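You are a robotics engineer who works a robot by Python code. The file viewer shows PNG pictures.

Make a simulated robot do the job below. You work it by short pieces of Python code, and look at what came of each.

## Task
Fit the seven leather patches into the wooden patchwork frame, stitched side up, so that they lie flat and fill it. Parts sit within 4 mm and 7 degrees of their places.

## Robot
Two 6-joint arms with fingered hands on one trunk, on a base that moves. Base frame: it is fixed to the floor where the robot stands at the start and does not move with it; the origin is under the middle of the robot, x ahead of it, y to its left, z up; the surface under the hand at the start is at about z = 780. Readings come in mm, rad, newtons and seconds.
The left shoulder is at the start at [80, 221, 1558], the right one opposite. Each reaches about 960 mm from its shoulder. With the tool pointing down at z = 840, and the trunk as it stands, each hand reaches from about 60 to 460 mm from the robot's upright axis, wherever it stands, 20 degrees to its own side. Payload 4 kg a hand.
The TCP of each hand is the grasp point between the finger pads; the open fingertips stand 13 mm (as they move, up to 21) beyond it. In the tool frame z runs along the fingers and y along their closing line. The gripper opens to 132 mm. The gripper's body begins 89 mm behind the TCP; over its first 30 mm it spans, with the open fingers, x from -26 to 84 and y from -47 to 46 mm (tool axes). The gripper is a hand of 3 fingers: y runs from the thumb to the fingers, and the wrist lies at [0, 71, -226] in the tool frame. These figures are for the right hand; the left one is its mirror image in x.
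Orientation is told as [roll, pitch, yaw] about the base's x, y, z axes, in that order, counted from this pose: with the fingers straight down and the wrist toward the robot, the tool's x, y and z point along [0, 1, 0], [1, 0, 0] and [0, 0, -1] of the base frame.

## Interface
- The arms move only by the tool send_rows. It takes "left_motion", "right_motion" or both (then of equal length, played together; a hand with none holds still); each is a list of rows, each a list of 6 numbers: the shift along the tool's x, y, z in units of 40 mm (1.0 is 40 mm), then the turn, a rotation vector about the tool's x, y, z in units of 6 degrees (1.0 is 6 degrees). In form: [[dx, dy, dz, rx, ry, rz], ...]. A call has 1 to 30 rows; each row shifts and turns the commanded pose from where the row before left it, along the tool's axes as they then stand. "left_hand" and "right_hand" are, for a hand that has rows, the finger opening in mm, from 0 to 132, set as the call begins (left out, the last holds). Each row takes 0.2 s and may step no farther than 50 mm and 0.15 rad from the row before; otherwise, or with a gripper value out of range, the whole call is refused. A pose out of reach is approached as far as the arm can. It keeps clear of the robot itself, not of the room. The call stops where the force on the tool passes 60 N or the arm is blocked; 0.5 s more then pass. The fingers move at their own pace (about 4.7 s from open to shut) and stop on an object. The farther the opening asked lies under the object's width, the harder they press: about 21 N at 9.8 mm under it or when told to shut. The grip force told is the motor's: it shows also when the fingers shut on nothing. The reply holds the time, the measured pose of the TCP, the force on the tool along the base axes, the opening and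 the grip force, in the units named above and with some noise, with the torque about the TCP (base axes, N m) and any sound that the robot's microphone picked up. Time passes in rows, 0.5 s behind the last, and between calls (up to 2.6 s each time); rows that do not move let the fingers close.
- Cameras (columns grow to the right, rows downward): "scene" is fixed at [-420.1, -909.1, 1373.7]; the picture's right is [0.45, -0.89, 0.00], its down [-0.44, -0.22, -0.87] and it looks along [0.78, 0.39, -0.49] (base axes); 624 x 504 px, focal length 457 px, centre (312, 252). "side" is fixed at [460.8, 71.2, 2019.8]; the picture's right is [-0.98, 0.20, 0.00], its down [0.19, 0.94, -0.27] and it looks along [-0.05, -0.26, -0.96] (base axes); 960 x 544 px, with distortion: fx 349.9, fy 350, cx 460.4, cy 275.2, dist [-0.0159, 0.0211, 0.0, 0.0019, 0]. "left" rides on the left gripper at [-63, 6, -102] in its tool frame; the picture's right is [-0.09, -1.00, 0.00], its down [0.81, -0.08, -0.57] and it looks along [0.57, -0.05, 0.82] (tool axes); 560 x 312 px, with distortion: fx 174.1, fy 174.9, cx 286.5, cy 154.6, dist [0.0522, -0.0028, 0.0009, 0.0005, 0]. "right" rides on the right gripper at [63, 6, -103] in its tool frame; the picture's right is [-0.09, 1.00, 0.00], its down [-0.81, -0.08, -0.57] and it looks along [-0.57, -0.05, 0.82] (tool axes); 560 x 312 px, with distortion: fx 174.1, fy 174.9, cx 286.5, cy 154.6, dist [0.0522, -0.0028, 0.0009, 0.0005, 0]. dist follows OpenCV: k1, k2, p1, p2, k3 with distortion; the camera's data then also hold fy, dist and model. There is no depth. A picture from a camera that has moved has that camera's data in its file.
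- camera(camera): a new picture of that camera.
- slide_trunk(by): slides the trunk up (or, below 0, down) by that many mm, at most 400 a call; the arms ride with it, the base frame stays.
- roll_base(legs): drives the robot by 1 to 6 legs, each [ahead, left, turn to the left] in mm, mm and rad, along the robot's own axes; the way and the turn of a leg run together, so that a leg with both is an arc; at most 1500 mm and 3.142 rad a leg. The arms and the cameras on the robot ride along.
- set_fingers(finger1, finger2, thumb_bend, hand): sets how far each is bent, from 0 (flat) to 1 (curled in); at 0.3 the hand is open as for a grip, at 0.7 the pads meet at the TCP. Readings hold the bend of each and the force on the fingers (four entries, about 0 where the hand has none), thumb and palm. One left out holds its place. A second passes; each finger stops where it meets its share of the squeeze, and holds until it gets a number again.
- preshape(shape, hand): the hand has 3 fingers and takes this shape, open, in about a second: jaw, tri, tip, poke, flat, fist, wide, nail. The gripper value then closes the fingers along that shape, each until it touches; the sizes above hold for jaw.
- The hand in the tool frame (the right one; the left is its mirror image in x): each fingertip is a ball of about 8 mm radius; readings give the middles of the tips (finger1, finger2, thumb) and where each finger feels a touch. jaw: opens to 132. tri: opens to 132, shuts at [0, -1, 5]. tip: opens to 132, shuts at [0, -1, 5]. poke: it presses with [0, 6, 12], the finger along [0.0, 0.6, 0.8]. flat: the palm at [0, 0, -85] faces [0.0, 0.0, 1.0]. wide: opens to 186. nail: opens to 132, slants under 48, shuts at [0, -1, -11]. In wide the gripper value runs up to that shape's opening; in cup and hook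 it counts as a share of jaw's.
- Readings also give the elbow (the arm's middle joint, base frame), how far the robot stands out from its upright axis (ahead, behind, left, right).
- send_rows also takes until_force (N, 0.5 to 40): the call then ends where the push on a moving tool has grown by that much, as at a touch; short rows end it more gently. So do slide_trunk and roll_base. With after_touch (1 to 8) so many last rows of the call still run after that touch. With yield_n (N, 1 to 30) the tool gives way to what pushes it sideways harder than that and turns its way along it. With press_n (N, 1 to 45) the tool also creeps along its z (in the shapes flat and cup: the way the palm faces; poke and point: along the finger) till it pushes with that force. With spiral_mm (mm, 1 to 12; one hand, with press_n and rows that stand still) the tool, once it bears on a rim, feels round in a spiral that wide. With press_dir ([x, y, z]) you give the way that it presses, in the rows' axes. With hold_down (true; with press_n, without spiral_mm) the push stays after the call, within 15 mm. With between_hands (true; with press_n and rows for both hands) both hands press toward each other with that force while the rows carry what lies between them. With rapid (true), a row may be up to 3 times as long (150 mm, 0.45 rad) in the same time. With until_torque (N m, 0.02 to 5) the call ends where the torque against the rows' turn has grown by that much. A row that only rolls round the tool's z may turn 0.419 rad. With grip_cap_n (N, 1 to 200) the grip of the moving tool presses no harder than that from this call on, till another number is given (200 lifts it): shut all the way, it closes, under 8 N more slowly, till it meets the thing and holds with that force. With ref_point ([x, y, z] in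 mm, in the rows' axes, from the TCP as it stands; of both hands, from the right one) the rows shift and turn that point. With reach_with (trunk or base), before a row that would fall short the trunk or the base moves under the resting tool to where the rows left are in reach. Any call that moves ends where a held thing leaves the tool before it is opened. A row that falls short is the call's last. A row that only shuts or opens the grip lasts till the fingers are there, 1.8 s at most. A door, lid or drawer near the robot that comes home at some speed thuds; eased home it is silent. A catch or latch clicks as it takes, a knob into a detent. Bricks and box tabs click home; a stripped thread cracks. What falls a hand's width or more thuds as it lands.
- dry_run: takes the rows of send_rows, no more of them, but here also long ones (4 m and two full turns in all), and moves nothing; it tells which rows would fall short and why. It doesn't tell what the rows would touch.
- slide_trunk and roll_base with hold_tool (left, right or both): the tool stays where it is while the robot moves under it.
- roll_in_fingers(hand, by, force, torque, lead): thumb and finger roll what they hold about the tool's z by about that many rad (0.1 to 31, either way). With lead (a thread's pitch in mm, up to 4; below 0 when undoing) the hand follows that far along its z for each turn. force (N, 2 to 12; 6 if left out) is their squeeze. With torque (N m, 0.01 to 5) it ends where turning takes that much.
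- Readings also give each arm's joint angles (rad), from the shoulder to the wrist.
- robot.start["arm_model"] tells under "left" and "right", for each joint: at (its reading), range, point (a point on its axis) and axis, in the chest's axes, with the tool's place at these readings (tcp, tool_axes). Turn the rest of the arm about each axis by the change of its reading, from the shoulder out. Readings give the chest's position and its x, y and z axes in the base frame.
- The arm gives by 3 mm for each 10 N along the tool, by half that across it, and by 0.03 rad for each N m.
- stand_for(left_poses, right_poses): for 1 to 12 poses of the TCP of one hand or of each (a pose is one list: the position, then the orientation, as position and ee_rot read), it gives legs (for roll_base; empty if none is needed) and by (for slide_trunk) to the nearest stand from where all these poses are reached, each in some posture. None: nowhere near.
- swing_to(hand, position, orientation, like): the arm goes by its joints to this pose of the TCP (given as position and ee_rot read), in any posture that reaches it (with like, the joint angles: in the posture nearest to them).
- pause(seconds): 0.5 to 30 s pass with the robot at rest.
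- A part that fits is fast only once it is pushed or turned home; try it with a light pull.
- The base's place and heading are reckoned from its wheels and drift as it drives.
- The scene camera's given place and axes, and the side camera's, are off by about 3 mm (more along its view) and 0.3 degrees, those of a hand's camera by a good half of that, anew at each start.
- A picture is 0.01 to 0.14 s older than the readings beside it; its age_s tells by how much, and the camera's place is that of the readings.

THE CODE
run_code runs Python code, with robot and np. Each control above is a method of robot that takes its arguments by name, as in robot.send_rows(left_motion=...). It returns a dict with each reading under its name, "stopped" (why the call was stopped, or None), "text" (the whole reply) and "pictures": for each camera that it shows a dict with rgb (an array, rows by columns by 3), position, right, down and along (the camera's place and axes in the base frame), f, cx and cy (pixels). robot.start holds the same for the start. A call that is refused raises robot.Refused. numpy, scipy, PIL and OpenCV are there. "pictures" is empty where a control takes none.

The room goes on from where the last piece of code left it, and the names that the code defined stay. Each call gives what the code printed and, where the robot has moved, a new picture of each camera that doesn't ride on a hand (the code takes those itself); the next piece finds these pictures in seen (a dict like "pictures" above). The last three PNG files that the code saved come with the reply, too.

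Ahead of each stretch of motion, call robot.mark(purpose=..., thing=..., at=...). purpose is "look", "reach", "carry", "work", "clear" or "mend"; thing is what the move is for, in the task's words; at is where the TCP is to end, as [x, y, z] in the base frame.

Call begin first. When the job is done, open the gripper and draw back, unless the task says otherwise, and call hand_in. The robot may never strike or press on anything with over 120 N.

Request:
begin()

```text
The code runs in /workdir/runs/start0.
time_s: 0.0
left_position: [556.0, -92.2, 982.0]
left_ee_rot: [0.001, 0.001, 0.0]
left_force: [0.3, -0.1, 0.0]
left_wrist_torque: [-0.01, 0.02, 0.04]
left_opening: 131.9
left_finger_force: 0.1
left_shape: jaw
left_bend: [0.3, 0.3, 0.3]
left_finger forces: [0.1, 0.0, 0.0, 0.0, 0.0, 0.1]
left_fingertips: [[-12.9, 74.4, 4.6], [11.6, 73.6, 5.3], [0.8, -75.7, 4.3]]
left_joint angles: [-0.524, 0.857, 0.0, 0.435, 0.346, -1.899, 0.532]
left_elbow: [345.8, 65.9, 1340.8]
right_position: [600.1, -221.9, 942.6]
right_ee_rot: [0.0, 0.002, 0.0]
right_force: [-0.3, -0.7, -0.5]
right_wrist_torque: [0.02, 0.0, -0.03]
right_opening: 131.9
right_finger_force: 0.1
right_shape: jaw
right_bend: [0.3, 0.3, 0.3]
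right_finger forces: [0.1, 0.0, 0.0, 0.1, 0.1, 0.0]
right_fingertips: [[12.3, 73.2, 5.6], [-12.1, 74.9, 4.9], [-0.3, -75.1, 4.8]]
right_joint angles: [0.0, 0.677, 0.0, 0.651, 0.0, -2.023, 0.0]
right_elbow: [341.7, -219.9, 1291.1]
trunk travel left (down, up): [-811.0, 29.0]
robot x, y, heading: [-0.3, -6.0, -0.002]
stands out: [726.0, 290.0, 317.0, 294.0]
chest position: [5.4, -1.9, 1557.1]
chest axes: [[1.0, 0.0, -0.0035], [0.0, 1.0, 0.0009], [0.0035, -0.0009, 1.0]]
at 0 s; pictures: scene, side
```

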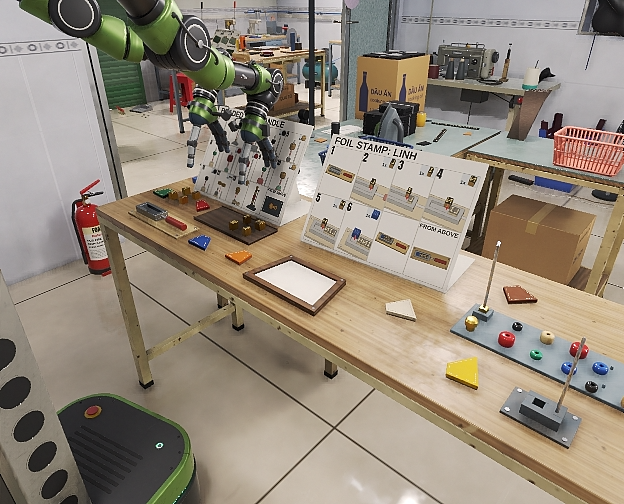

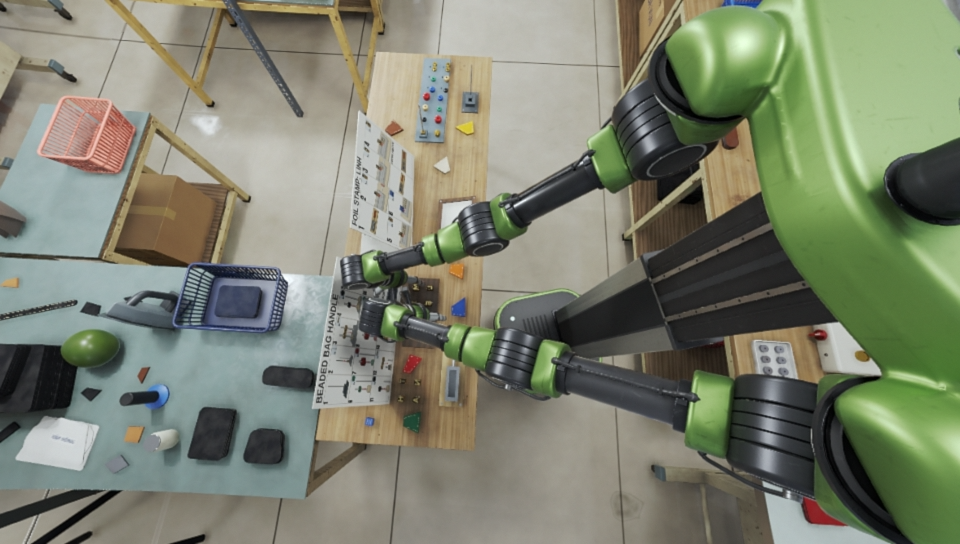

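```python
import cv2, json
from PIL import Image
print(robot.start.keys())
print(robot.start["arm_model"])
P={}
for c in ["scene","side","left","right"]:
    r=robot.camera(camera=c)
    P[c]=r["pictures"][c]
    print(c,{k:v for k,v in P[c].items() if k!='rgb'})
def save(a,name,s=1,box=None):
    if box is not None:
        a=a[box[1]:box[3],box[0]:box[2]]
    a=cv2.resize(a,None,fx=s,fy=s,interpolation=cv2.INTER_CUBIC)
    Image.fromarray(a).save(name)
save(P['scene']['rgb'],'scene.png',3,(80,120,624,480))
save(P['side']['rgb'],'side.png',4,(300,40,520,460))
save(np.vstack([P['left']['rgb'],P['right']['rgb']]),'hands.png',2)
```

```text
dict_keys(['stopped', 'text', 'time_s', 'left_position', 'left_ee_rot', 'left_force', 'left_wrist_torque', 'left_opening', 'left_finger_force', 'left_shape', 'left_bend', 'left_finger forces', 'left_fingertips', 'left_joint angles', 'left_elbow', 'right_position', 'right_ee_rot', 'right_force', 'right_wrist_torque', 'right_opening', 'right_finger_force', 'right_shape', 'right_bend', 'right_finger forces', 'right_fingertips', 'right_joint angles', 'right_elbow', 'trunk travel left (down, up)', 'robot x, y, heading', 'stands out', 'chest position', 'chest axes', 'pictures', 'arm_model'])
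{'left': {'at': [-0.52325, 0.85696, 0.0, 0.43406, 0.3447, -1.89857, 0.53198], 'range': [[-1.8675, 1.8675], [-1.15192, 2.16421], [0.0, 0.0], [0.03491, 2.56563], [-2.86234, 2.86234], [-2.00713, 2.00713], [-3.00197, 3.00197]], 'point': [[74.2, 222.4, 103.8], [74.5, 222.3, 0.2], [148.4, 179.7, -73.2], [342.3, 68.0, -215.6], [424.6, 20.6, -281.9], [618.4, -91.1, -345.4], [573.7, -91.1, -399.2]], 'axis': [[-0.0035, 0.0009, 1.0], [-0.4997, -0.8662, -0.001], [0.0, 0.0, 0.0], [-0.4997, -0.8662, -0.001], [-0.8335, 0.4805, 0.2727], [-0.3906, -0.8616, 0.3242], [0.6383, 0.0003, 0.7698]], 'slides': [False, False, False, False, False, False, False], 'tcp': [549.0, -91.2, -571.4], 'tool_axes': [[0.0002, 1.0, -0.0006], [1.0, -0.0002, 0.0059], [0.0059, -0.0006, -1.0]]}, 'right': {'at': [0.0, 0.67684, 0.0, 0.65066, 0.0, -2.02319, 0.00017], 'range': [[-1.8675, 1.8675], [-1.15192, 2.16421], [0.0, 0.0], [0.03491, 2.56563], [-2.86234, 2.86234], [-2.00713, 2.00713], [-3.00197, 3.00197]], 'point': [[74.2, -219.3, 104.2], [74.5, -219.4, 0.6], [145.3, -219.5, -86.8], [339.9, -219.6, -267.0], [437.2, -219.7, -329.9], [663.1, -219.7, -385.2], [618.4, -219.8, -439.0]], 'axis': [[0.0035, -0.0009, -1.0], [0.0001, -1.0, 0.0009], [0.0, 0.0, 0.0], [0.0001, -1.0, 0.0009], [0.9714, -0.0001, -0.2376], [0.0001, -1.0, 0.0009], [-0.6383, -0.0008, -0.7698]], 'slides': [False, False, False, False, False, False, False], 'tcp': [593.7, -219.9, -611.2], 'tool_axes': [[0.0, 1.0, -0.001], [1.0, 0.0, 0.0058], [0.0058, -0.001, -1.0]]}}
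scene {'position': array([-420.1, -909.1, 1373.7]), 'right': array([ 0.4496, -0.8932,  0.    ]), 'down': array([-0.4367, -0.2198, -0.8723]), 'along': array([ 0.7792,  0.3922, -0.4889]), 'f': 457.0, 'cx': 312.0, 'cy': 252.0, 'age_s': 0.085}
side {'position': array([ 460.8,   71.2, 2019.8]), 'right': array([-0.9798,  0.2001,  0.    ]), 'down': array([ 0.1928,  0.9441, -0.2675]), 'along': array([-0.0535, -0.2621, -0.9636]), 'f': 349.9, 'cx': 460.4, 'cy': 275.2, 'fy': 350.0, 'dist': array([-0.0159,  0.0211,  0.    ,  0.0019,  0.    ]), 'model': 'radial', 'age_s': 0.078}
left {'position': array([ 562.4, -155.4, 1086.4]), 'right': array([-0.9957, -0.093 , -0.0013]), 'down': array([-0.0767,  0.8128,  0.5775]), 'along': array([-0.0526,  0.5752, -0.8164]), 'f': 174.1, 'cx': 286.5, 'cy': 154.6, 'fy': 174.9, 'dist': array([ 0.0522, -0.0028,  0.0009,  0.0005,  0.    ]), 'model': 'radial', 'age_s': 0.075}
right {'position': array([ 606.2, -158.6, 1045.2]), 'right': array([ 9.956e-01, -9.360e-02,  8.000e-04]), 'down': array([-0.077 , -0.8147,  0.5747]), 'along': array([-0.0531, -0.5723, -0.8184]), 'f': 174.1, 'cx': 286.5, 'cy': 154.6, 'fy': 174.9, 'dist': array([ 0.0522, -0.0028,  0.0009,  0.0005,  0.    ]), 'model': 'radial', 'age_s': 0.067}
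at 0 s; pictures: scene.png, side.png, hands.png
```

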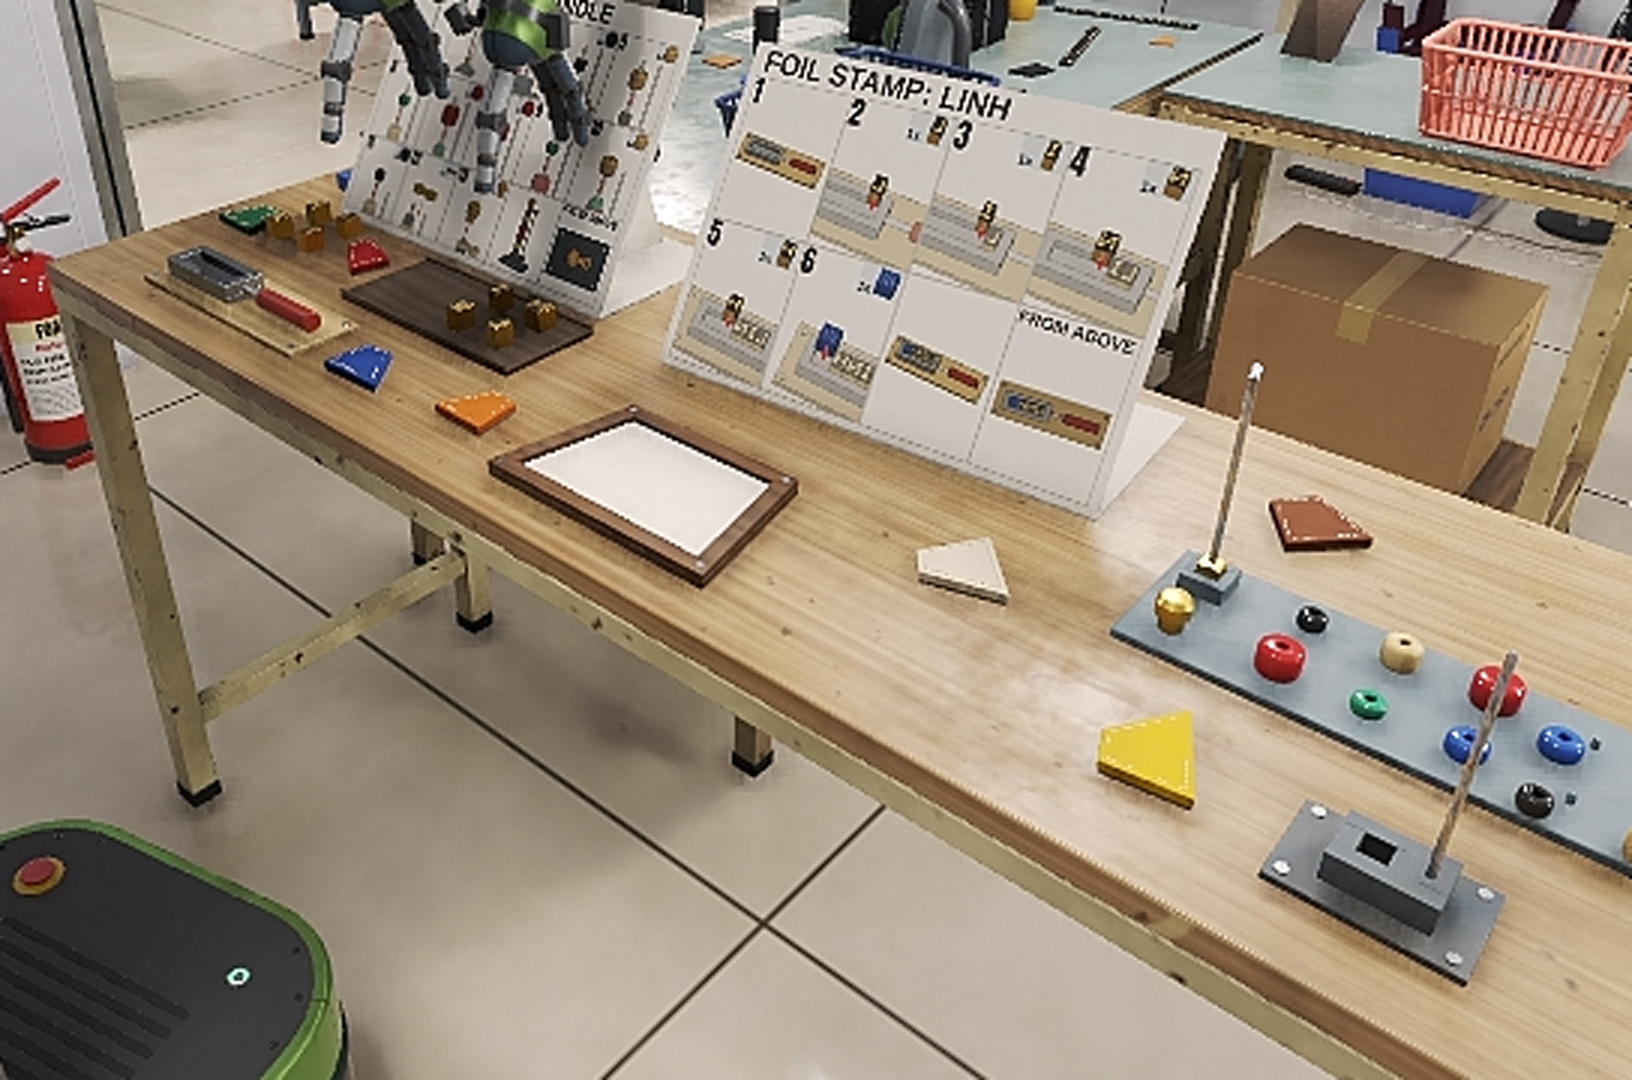

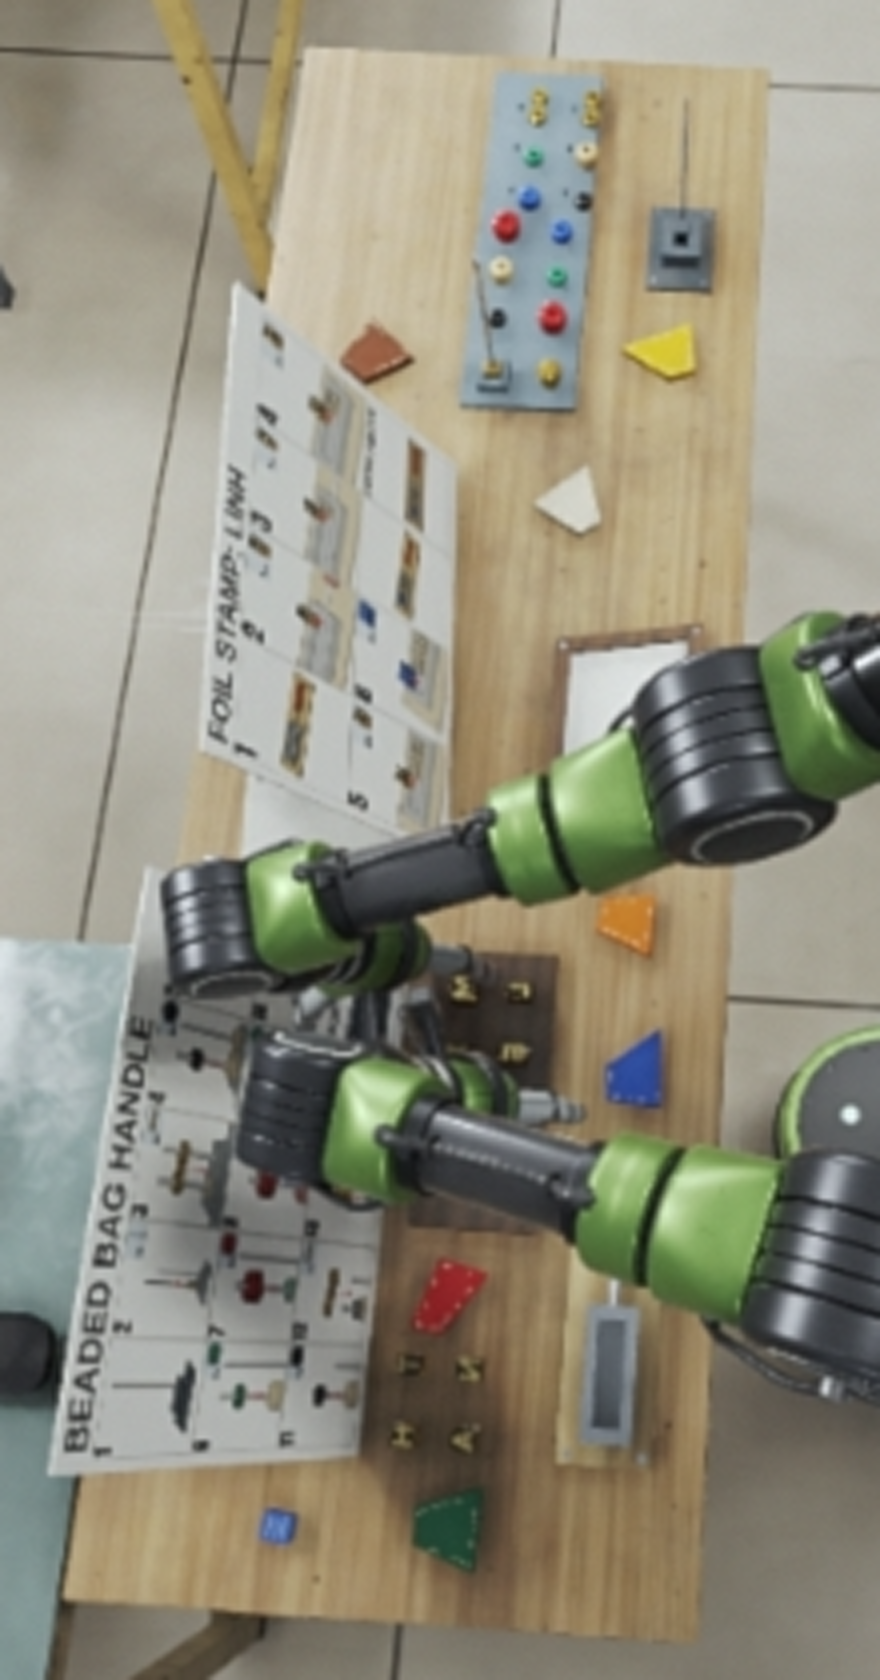

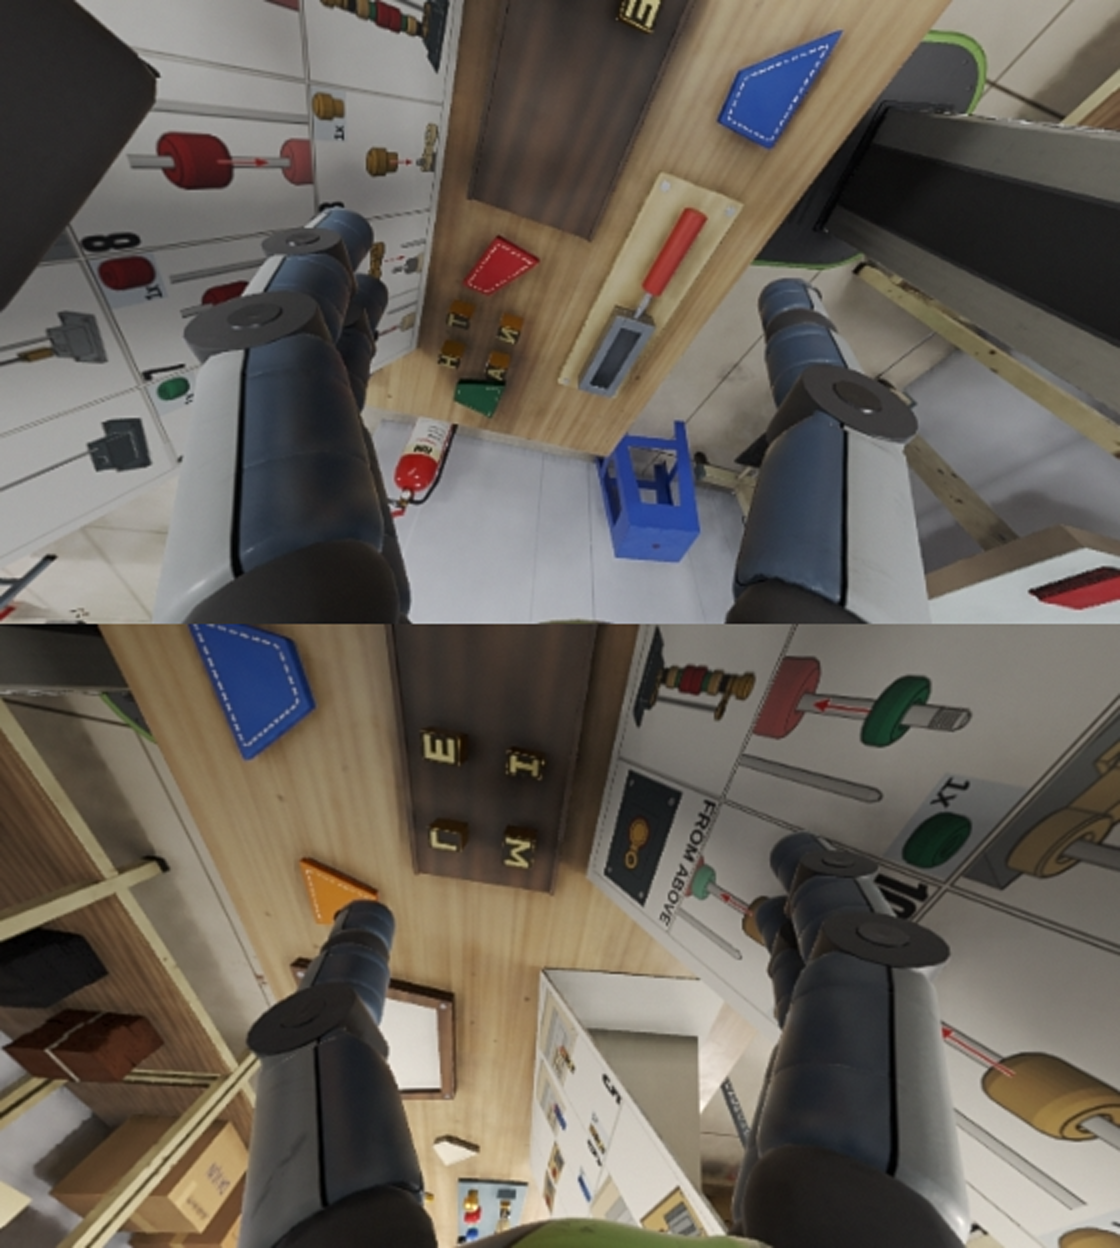

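```python
def grab(c,n=8):
    acc=None
    for i in range(n):
        p=robot.camera(camera=c)["pictures"][c]
        a=p['rgb'].astype(np.float32)
        acc=a if acc is None else acc+a
    p=dict(p); p['f32']=acc/n; p['rgb']=np.clip(acc/n+0.5,0,255).astype(np.uint8)
    return p
def Kof(p):
    return np.array([[p['f'],0,p['cx']],[0,p.get('fy',p['f']),p['cy']],[0,0,1.]]), np.array(p.get('dist',np.zeros(5)),float)
def Rof(p):
    R=np.array([p['right'],p['down'],p['along']],float)
    u,s,vt=np.linalg.svd(R); return u@vt
def proj(p,X):
    X=np.asarray(X,float); sh=X.shape[:-1]
    Xc=(X.reshape(-1,3)-p['position'])@Rof(p).T
    K,d=Kof(p)
    x=Xc[:,0]/Xc[:,2]; y=Xc[:,1]/Xc[:,2]; r2=x*x+y*y
    rad=1+d[0]*r2+d[1]*r2**2+d[4]*r2**3
    xd=x*rad+2*d[2]*x*y+d[3]*(r2+2*x*x); yd=y*rad+d[2]*(r2+2*y*y)+2*d[3]*x*y
    uv=np.stack([K[0,0]*xd+K[0,2],K[1,1]*yd+K[1,2]],-1)
    uv[(Xc[:,2]<=1)|(r2>8)]=-1e4
    return uv.reshape(*sh,2)
def rays(p,uv):
    K,d=Kof(p)
    uv=np.asarray(uv,float).reshape(-1,1,2)
    n=cv2.undistortPointsIter(uv,K,d,None,None,(cv2.TERM_CRITERIA_COUNT|cv2.TERM_CRITERIA_EPS,50,1e-9)).reshape(-1,2)
    return np.c_[n,np.ones(len(n))]@Rof(p)
def back(p,uv,z):
    D=rays(p,uv); t=(z-p['position'][2])/D[:,2]
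    return p['position']+D*t[:,None]
def ortho(p,z,x0,x1,y0,y1,s):
    # picture: up = +x, left=+y
    xs=x1-(np.arange(int((x1-x0)*s))+0.5)/s; ys=y1-(np.arange(int((y1-y0)*s))+0.5)/s
    X,Y=np.meshgrid(xs,ys,indexing='ij')
    uv=proj(p,np.stack([X,Y,np.full_like(X,z)],-1)).astype(np.float32)
    return cv2.remap(p['rgb'],uv[...,0],uv[...,1],cv2.INTER_CUBIC)
def grid(im,x0,x1,y0,y1,s,st=100):
    im=im.copy()
    for x in range(int(np.ceil(x0/st)*st),int(x1)+1,st):
        r=int((x1-x)*s); cv2.line(im,(0,r),(12,r),(255,0,255),1); cv2.putText(im,str(x),(14,r+4),0,0.4,(255,0,255),1)
        for y in range(int(np.ceil(y0/st)*st),int(y1)+1,st):
            c=int((y1-y)*s); cv2.drawMarker(im,(c,r),(255,0,255),cv2.MARKER_CROSS,5,1)
    for y in range(int(np.ceil(y0/st)*st),int(y1)+1,st):
        c=int((y1-y)*s); cv2.putText(im,str(y),(c-14,12),0,0.4,(255,0,255),1)
    return im
S0={c:grab(c,12) for c in ["scene","side","left","right"]}
B=(250,1000,-1300,400,0.9)
o1=grid(ortho(S0['side'],785,*B),*B); o2=grid(ortho(S0['scene'],785,*B),*B)
save(np.vstack([o1,o2]),'o.png')
save(S0['scene']['rgb'],'sc.png',7,(370,270,560,400))
```

```text
at 0 s; pictures: o.png, sc.png
```

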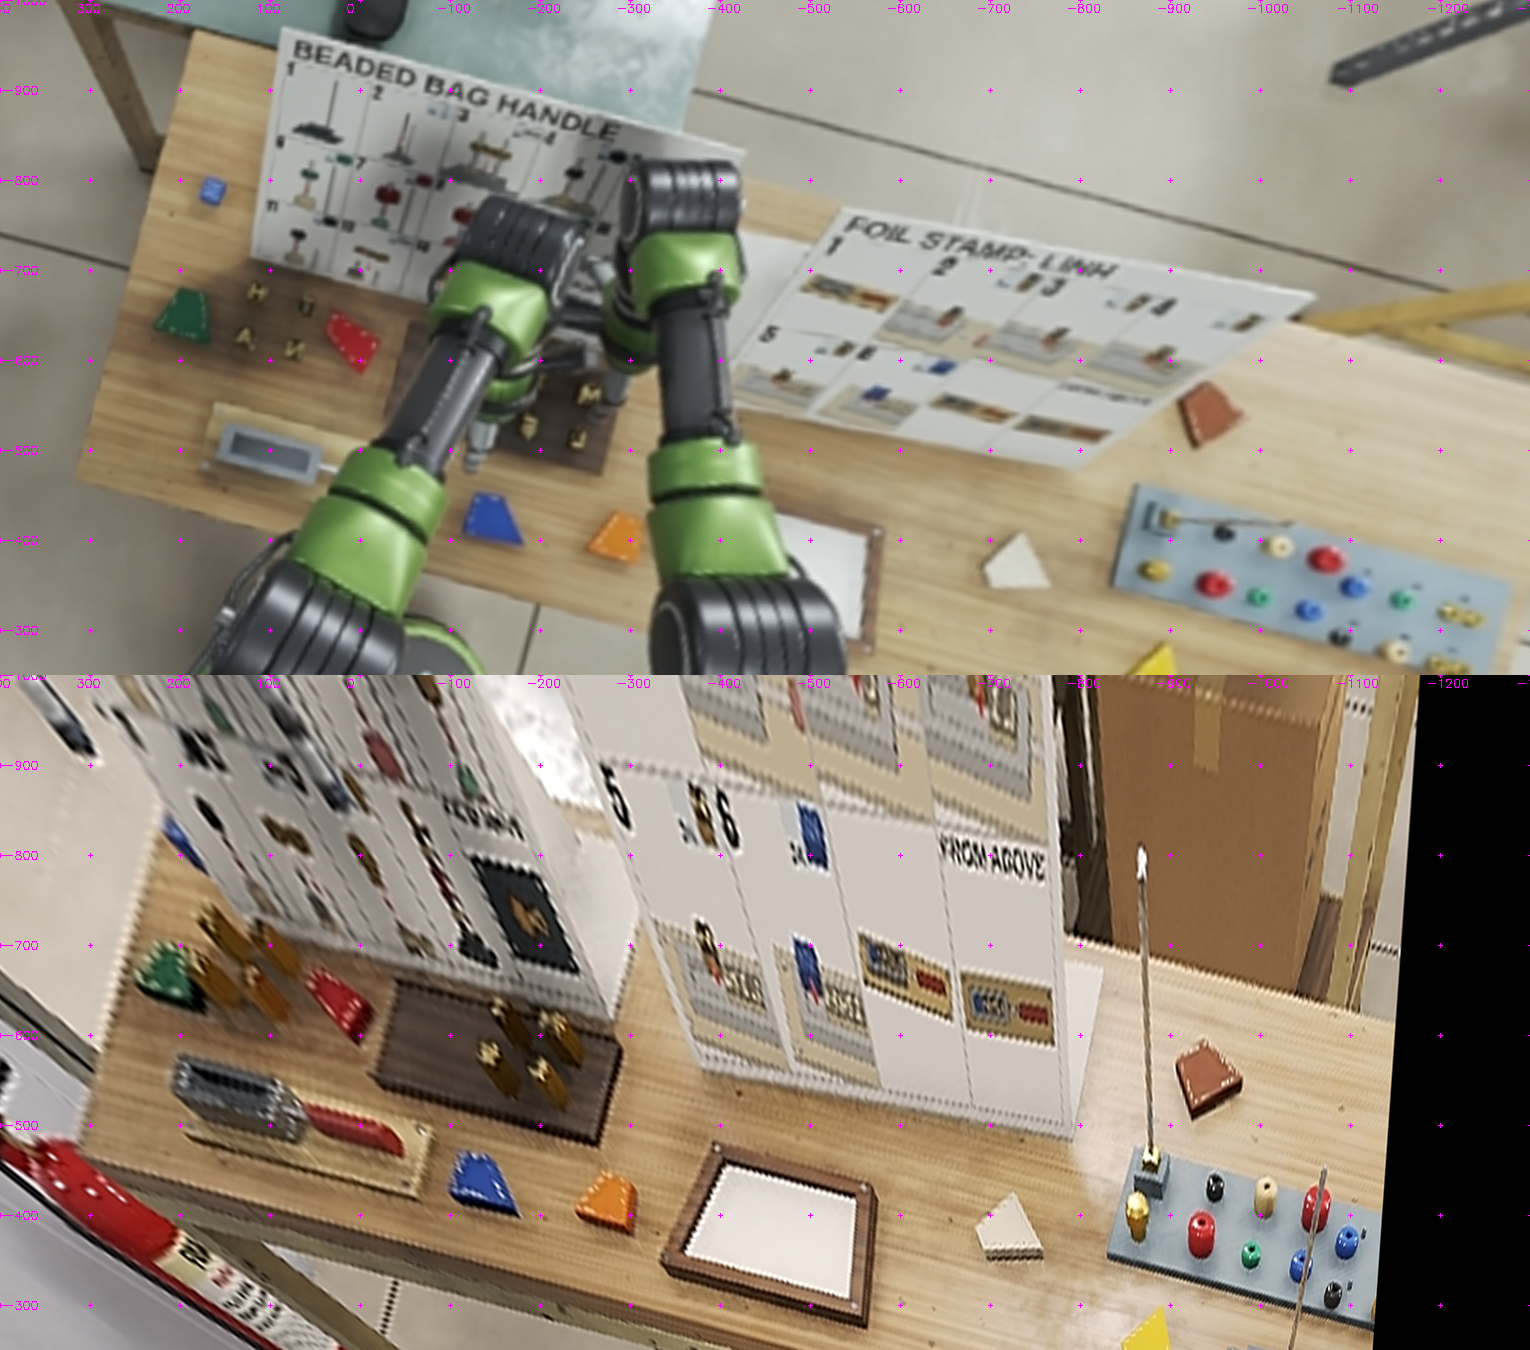

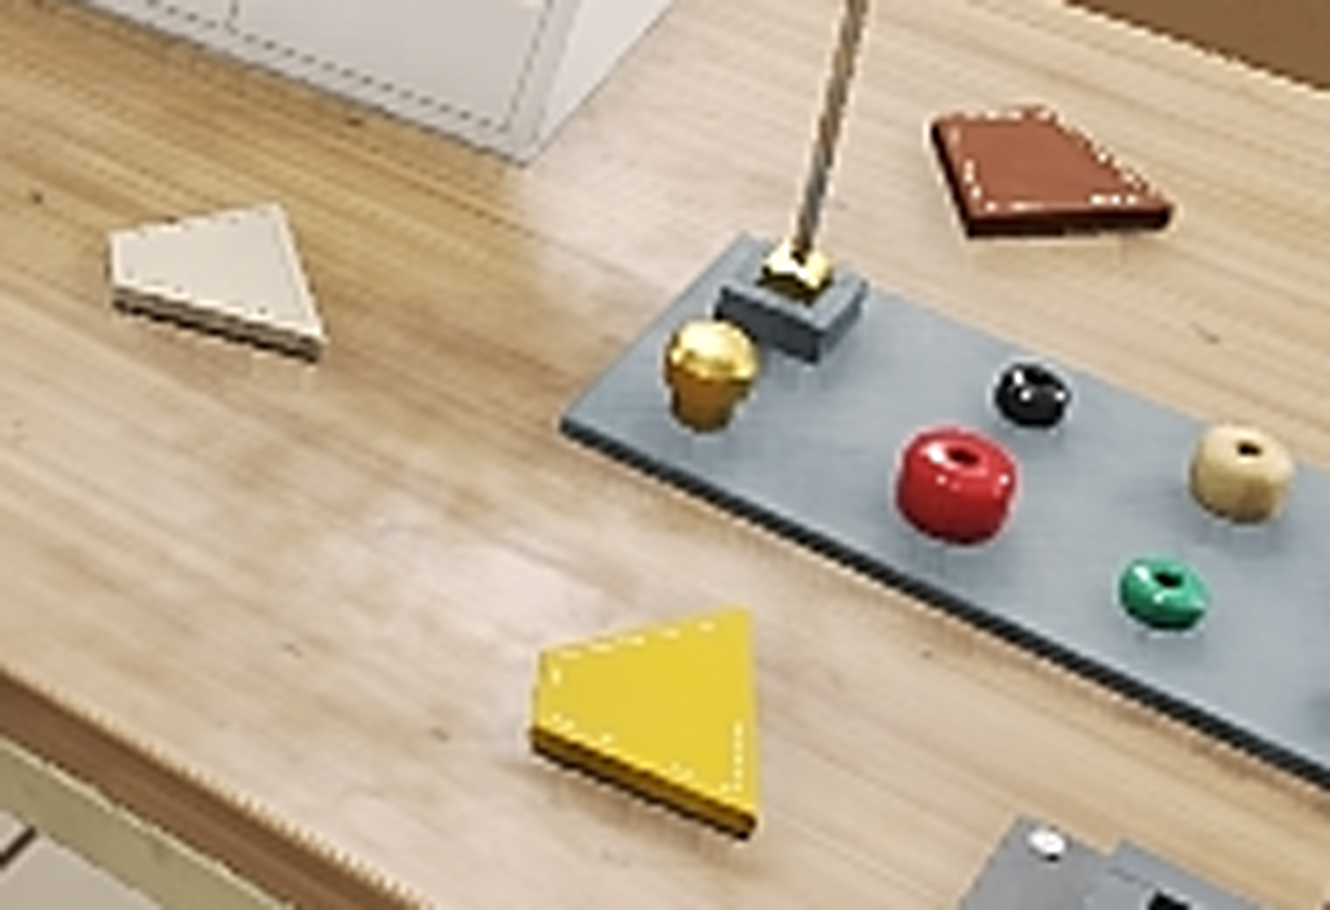

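```python
C0={'green':(650,195),'red':(620,8),'blue':(425,-145),'orange':(403,-288),'cream':(372,-730),'yellow':(250,-880),'brown':(540,-940)}
rows=[]
for cam in ['side','scene','left','right']:
    rr=[]
    for n,(x,y) in C0.items():
        rr.append(ortho(S0[cam],788,x-55,x+55,y-55,y+55,2.4))
    rows.append(np.hstack(rr))
save(np.vstack(rows),'o.png')
save(S0['scene']['rgb'],'sc.png',10,(220,240,355,325))
save(S0['right']['rgb'],'r.png',5,(70,0,290,290))
```

```text
at 0 s; pictures: o.png, sc.png, r.png
```

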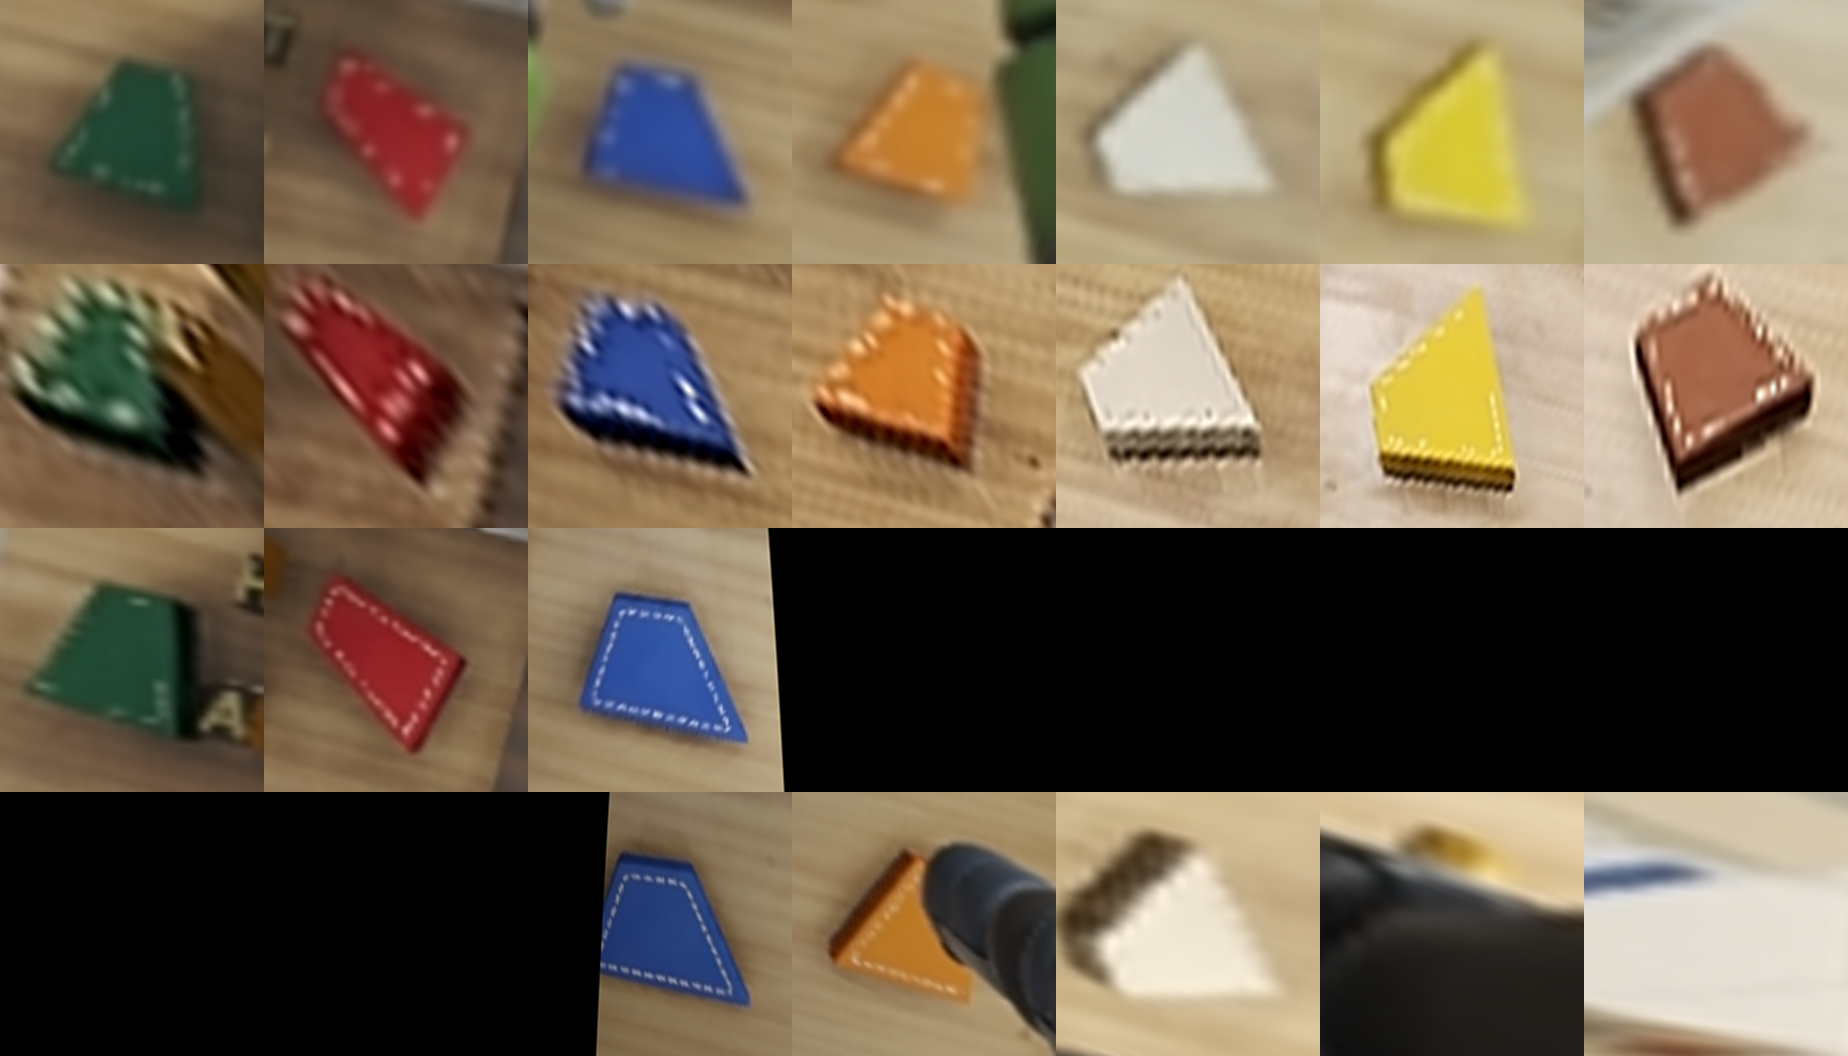

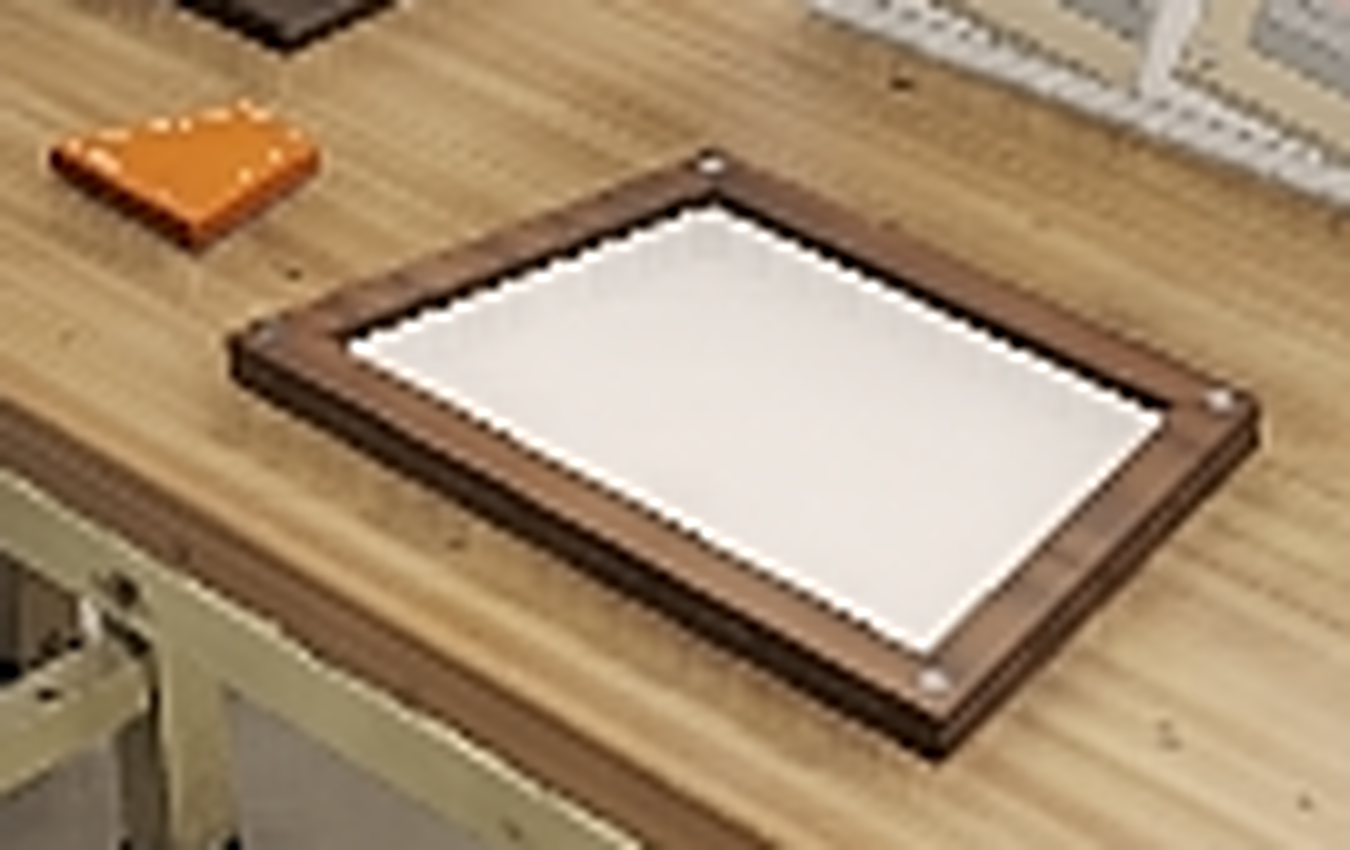

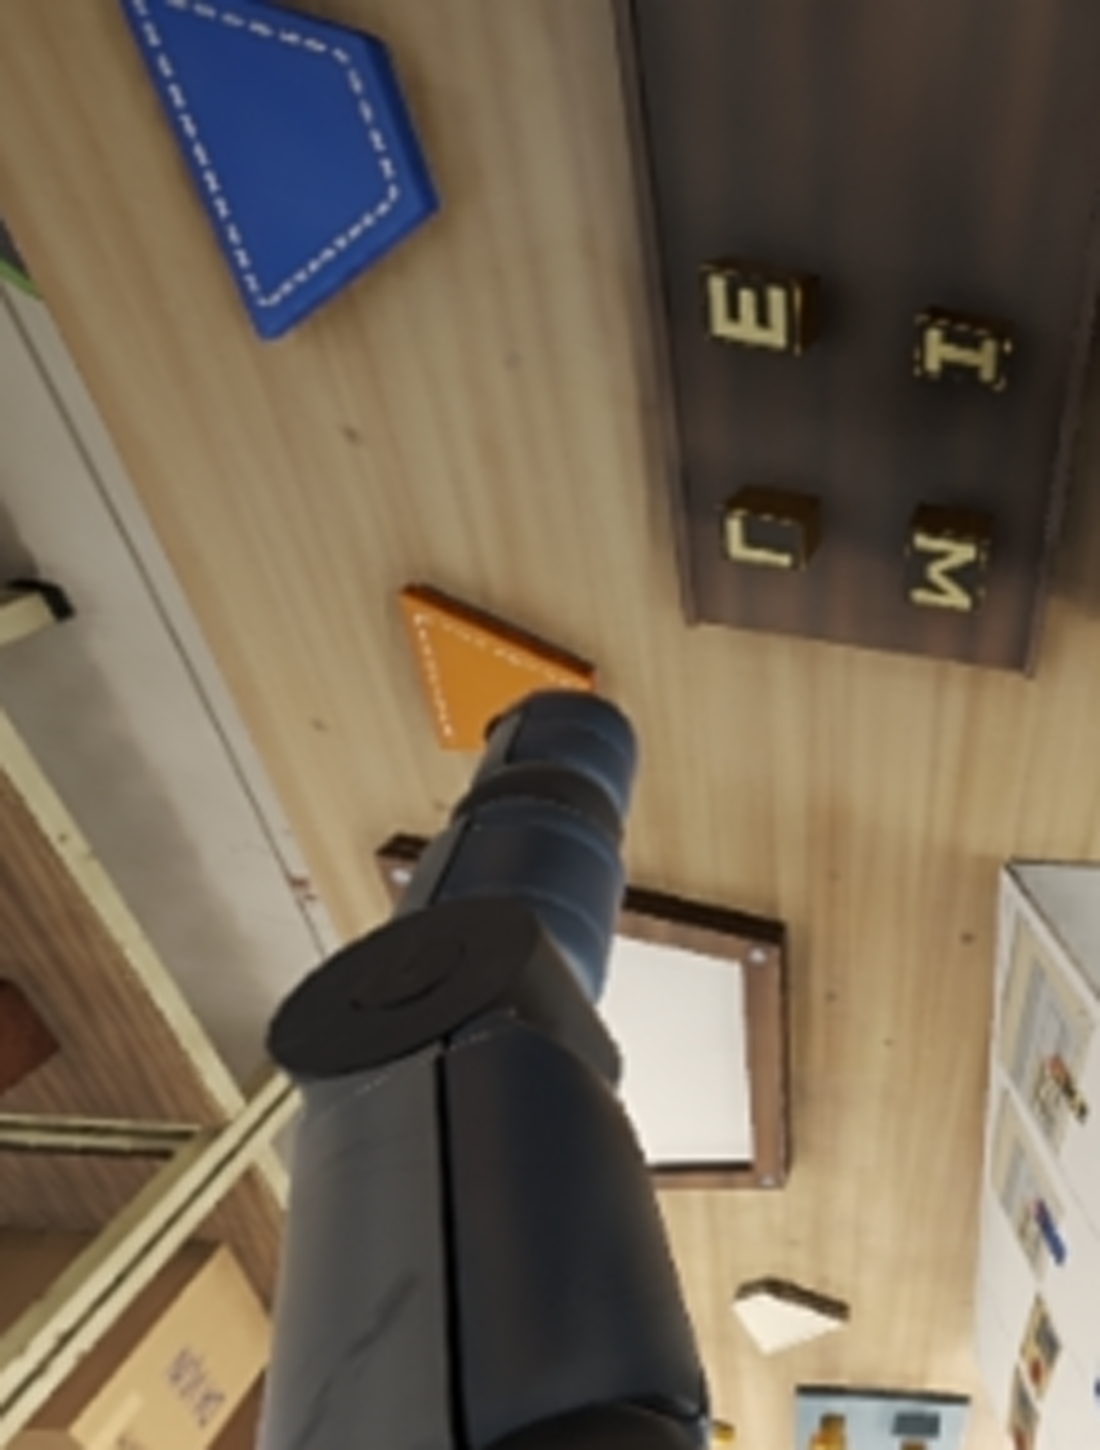

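```python
from scipy.optimize import least_squares
from scipy.ndimage import gaussian_filter
def ideal(p,X):
    Xc=(np.asarray(X,float)-p['position'])@Rof(p).T
    return Xc[:,:2]/Xc[:,2:]*p['f']
def area(V):
    V=np.asarray(V); return 0.5*np.sum(V[:,0]*np.roll(V[:,1],-1)-V[:,1]*np.roll(V[:,0],-1))
def centroid(V):
    V=np.asarray(V); W=np.roll(V,-1,0); c=V[:,0]*W[:,1]-V[:,1]*W[:,0]
    return ((V+W)*c[:,None]).sum(0)/(3*c.sum())
def sdf(V,Q):
    s=np.sign(area(V)) or 1; d=None
    for i in range(len(V)):
        e=V[(i+1)%len(V)]-V[i]; n=np.array([e[1],-e[0]])*s/(np.linalg.norm(e)+1e-9)
        di=(Q-V[i])@n
        d=di if d is None else np.maximum(d,di)
    return d
def inset(V,d):
    V=np.asarray(V,float); s=np.sign(area(V)); n=len(V); N=[];c=[]
    d=np.broadcast_to(d,(n,))
    for i in range(n):
        e=V[(i+1)%n]-V[i]; nn=np.array([e[1],-e[0]])*s/np.linalg.norm(e); N.append(nn); c.append(nn@V[i]-d[i])
    return np.array([np.linalg.solve(np.array([N[i-1],N[i]]),[c[i-1],c[i]]) for i in range(n)])
def sides(V): return np.linalg.norm(np.roll(V,-1,0)-V,axis=1)
def angles(V):
    a=np.roll(V,1,0)-V; b=np.roll(V,-1,0)-V
    return np.degrees(np.arccos((a*b).sum(1)/np.linalg.norm(a,axis=1)/np.linalg.norm(b,axis=1)))
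def Z(V,z): return np.c_[V,np.full(len(V),z)]
class View:
    def __init__(s,p,V,zt,margin=9,ss=3,maskfn=None,th=9):
        s.p=p; s.ss=ss
        Vo=inset(V,-margin)
        uv=proj(p,np.vstack([Z(Vo,zt),Z(Vo,zt-th)]))
        H,W=p['rgb'].shape[:2]
        u0,v0=np.maximum(np.floor(uv.min(0)).astype(int)-3,0); u1,v1=np.minimum(np.ceil(uv.max(0)).astype(int)+4,[W,H])
        s.box=(u0,v0,u1,v1)
        s.img=p.get('f32',p['rgb'].astype(np.float32))[v0:v1,u0:u1]
        m=np.zeros((v1-v0,u1-u0),np.uint8); cv2.fillConvexPoly(m,cv2.convexHull(np.round(uv-[u0,v0]).astype(np.int32)),1)
        s.mask=m>0
        if maskfn is not None: s.mask&=maskfn[v0:v1,u0:u1]
        us=u0+(np.arange((u1-u0)*ss)+.5)/ss-.5; vs=v0+(np.arange((v1-v0)*ss)+.5)/ss-.5
        U,Vv=np.meshgrid(us,vs); s.sh=U.shape
        K,d=Kof(p)
        s.Q=cv2.undistortPointsIter(np.stack([U,Vv],-1).reshape(-1,1,2),K,d,None,None,(3,30,1e-9)).reshape(-1,2)*p['f']
        yy,xx=np.mgrid[0:v1-v0,0:u1-u0]; s.xx=xx/(u1-u0)-.5; s.yy=yy/(v1-v0)-.5
        c=np.r_[centroid(V),zt]; s.mmpp=((c-p['position'])@Rof(p)[2])/p['f']
    def cov(s,d): return np.clip(0.5-d*s.ss,0,1).reshape(s.sh)
    def down(s,a,sig):
        a=cv2.GaussianBlur(a.astype(np.float64),(0,0),max(sig,0.1)*s.ss,borderType=cv2.BORDER_REPLICATE)
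        return a.reshape(s.sh[0]//s.ss,s.ss,s.sh[1]//s.ss,s.ss).mean((1,3))
    def res3(s,T3,B3,S3,sig,sharp=0,ret=False):
        T=ideal(s.p,T3); Bm=ideal(s.p,B3); n=len(T)
        top=s.cov(sdf(T,s.Q))
        allp=np.vstack([T,Bm]); hull=allp[cv2.convexHull(allp.astype(np.float32),returnPoints=False)[:,0]]
        dh=sdf(hull,s.Q); sil=np.maximum(s.cov(dh),top)
        L=[top]; sd=[]
        c3=T3.mean(0)
        for i in range(n):
            j=(i+1)%n
            nn=np.cross(T3[j]-T3[i],T3[i]-B3[i]); nn*=np.sign(nn@(T3[i]-c3))
            if nn@(s.p['position']-T3[i])>0:
                sd.append(s.cov(sdf(np.array([T[i],T[j],Bm[j],Bm[i]]),s.Q))+1e-6)
        if sd:
            tot=sum(sd); L+=[x/tot*(sil-top) for x in sd]
        st=s.cov(sdf(ideal(s.p,S3[0]),s.Q))-s.cov(sdf(ideal(s.p,S3[1]),s.Q)); L.append(st)
        db=np.maximum(sdf(Bm,s.Q),0).reshape(s.sh)*s.mmpp
        L.append((1-sil)*np.exp(-db/6)); L.append(1-sil)
        D=[s.down(a,sig) for a in L]
        if sharp: D=[a+sharp*(a-cv2.GaussianBlur(a,(0,0),1.0,borderType=cv2.BORDER_REPLICATE)) for a in D]
        D+=[D[-1]*s.xx,D[-1]*s.yy,D[0]*s.xx,D[0]*s.yy]
        A=np.stack([a[s.mask] for a in D],1); y=s.img[s.mask]
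        # weak prior: side colours ~ 0.5*top colour
        Rg=np.zeros((len(sd)+len(D),len(D)))
        for k in range(len(sd)): Rg[k,0]=-0.55*0.7; Rg[k,1+k]=0.7
        Rg[len(sd):]=np.eye(len(D))*1e-3
        co=np.linalg.solve(A.T@A+Rg.T@Rg,A.T@y)
        if ret: return np.stack(D,-1)@co
        return (A@co-y).ravel()
    def res(s,V,zt,th,sig,ins=4.3,sharp=0,ret=False):
        return s.res3(Z(V,zt),Z(V,zt-th),(Z(inset(V,ins-.5),zt),Z(inset(V,ins+.5),zt)),sig,sharp,ret)
def tile2xy(n,pts):
    k=list(C0).index(n); x,y=C0[n]
    pts=np.array(pts,float); return np.c_[x+55-(pts[:,1]%264)/2.4, y+55-(pts[:,0]-264*k)/2.4]
init={'green':[(122,60),(188,68),(197,208),(50,170)],'red':[(342,50),(470,127),(420,222),(320,105)],'blue':[(617,62),(692,68),(750,207),(585,175)],
'orange':[(912,62),(985,80),(972,203),(838,162)],'cream':[(1198,42),(1277,190),(1115,192),(1095,138)],'yellow':[(1492,40),(1528,225),(1392,205),(1383,145)],'brown':[(1718,45),(1815,135),(1695,222),(1648,97)]}
V0={}
for n in init:
    V=tile2xy(n,init[n]); V0[n]=V[::-1] if area(V)<0 else V
FS={}; ims=[]
for n,V in V0.items():
    vw=View(S0['side'],V,789,margin=10)
    r=least_squares(lambda q:vw.res(q[:8].reshape(4,2),789,9,q[8],sharp=q[9]),np.r_[V.ravel(),0.8,0.2],diff_step=None,x_scale=[1]*8+[.1,.1],loss='soft_l1',f_scale=8,jac='2-point')
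    W=r.x[:8].reshape(4,2); FS[n]=W
    print(n,np.round(W,1).tolist(),sides(W).round(1),angles(W).round(1),round(area(W)),r.x[8:].round(2),np.sqrt(np.mean(r.fun**2)).round(1))
    m=vw.res(W,789,9,r.x[8],sharp=r.x[9],ret=True)
    ims.append(np.vstack([cv2.resize(np.clip(a,0,255).astype(np.uint8),(240,240),interpolation=cv2.INTER_NEAREST) for a in (vw.img,m)]))
save(np.hstack(ims),'o.png')
```

```text
green [[634.7, 230.5], [620.6, 169.3], [675.4, 164.7], [676.0, 199.4]] [62.8 55.  34.7 51.8] [ 65.9  81.9  86.2 126. ] 2436 [ 1.66 -0.75] 6.4
red [[630.1, 41.1], [584.6, -0.9], [620.5, -22.4], [654.4, 27.0]] [61.9 41.8 59.9 28.1] [107.1  73.6  93.6  85.7] 2081 [ 0.58 -0.45] 6.3
blue [[405.3, -108.7], [391.2, -182.9], [448.3, -158.5], [453.1, -128.9]] [75.5 62.1 30.  51.8] [ 77.9  56.1 122.3 103.8] 2699 [ 1.21 -0.51] 7.5
orange [[389.5, -252.5], [374.2, -298.4], [419.6, -324.1], [427.8, -280.8]] [48.4 52.2 44.1 47.6] [ 72.  101.   71.2 115.8] 2183 [ 0.42 -0.69] 12.2
cream [[371.0, -690.2], [347.7, -698.6], [347.5, -765.4], [410.8, -732.3]] [24.7 66.8 71.5 58. ] [113.5 110.1  62.2  74.2] 2768 [ 0.56 -0.07] 4.8
yellow [[246.8, -851.7], [218.0, -853.7], [210.5, -911.7], [287.8, -895.0]] [28.8 58.4 79.1 59.7] [129.4 101.4  70.5  58.7] 2843 [0.56 0.15] 6.3
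brown [[554.2, -910.3], [501.1, -928.1], [533.7, -980.3], [575.5, -942.3]] [56.  61.6 56.4 38.5] [105.   76.6  79.7  98.7] 2749 [ 0.54 -0.08] 7.7
at 0 s; pictures: o.png
```

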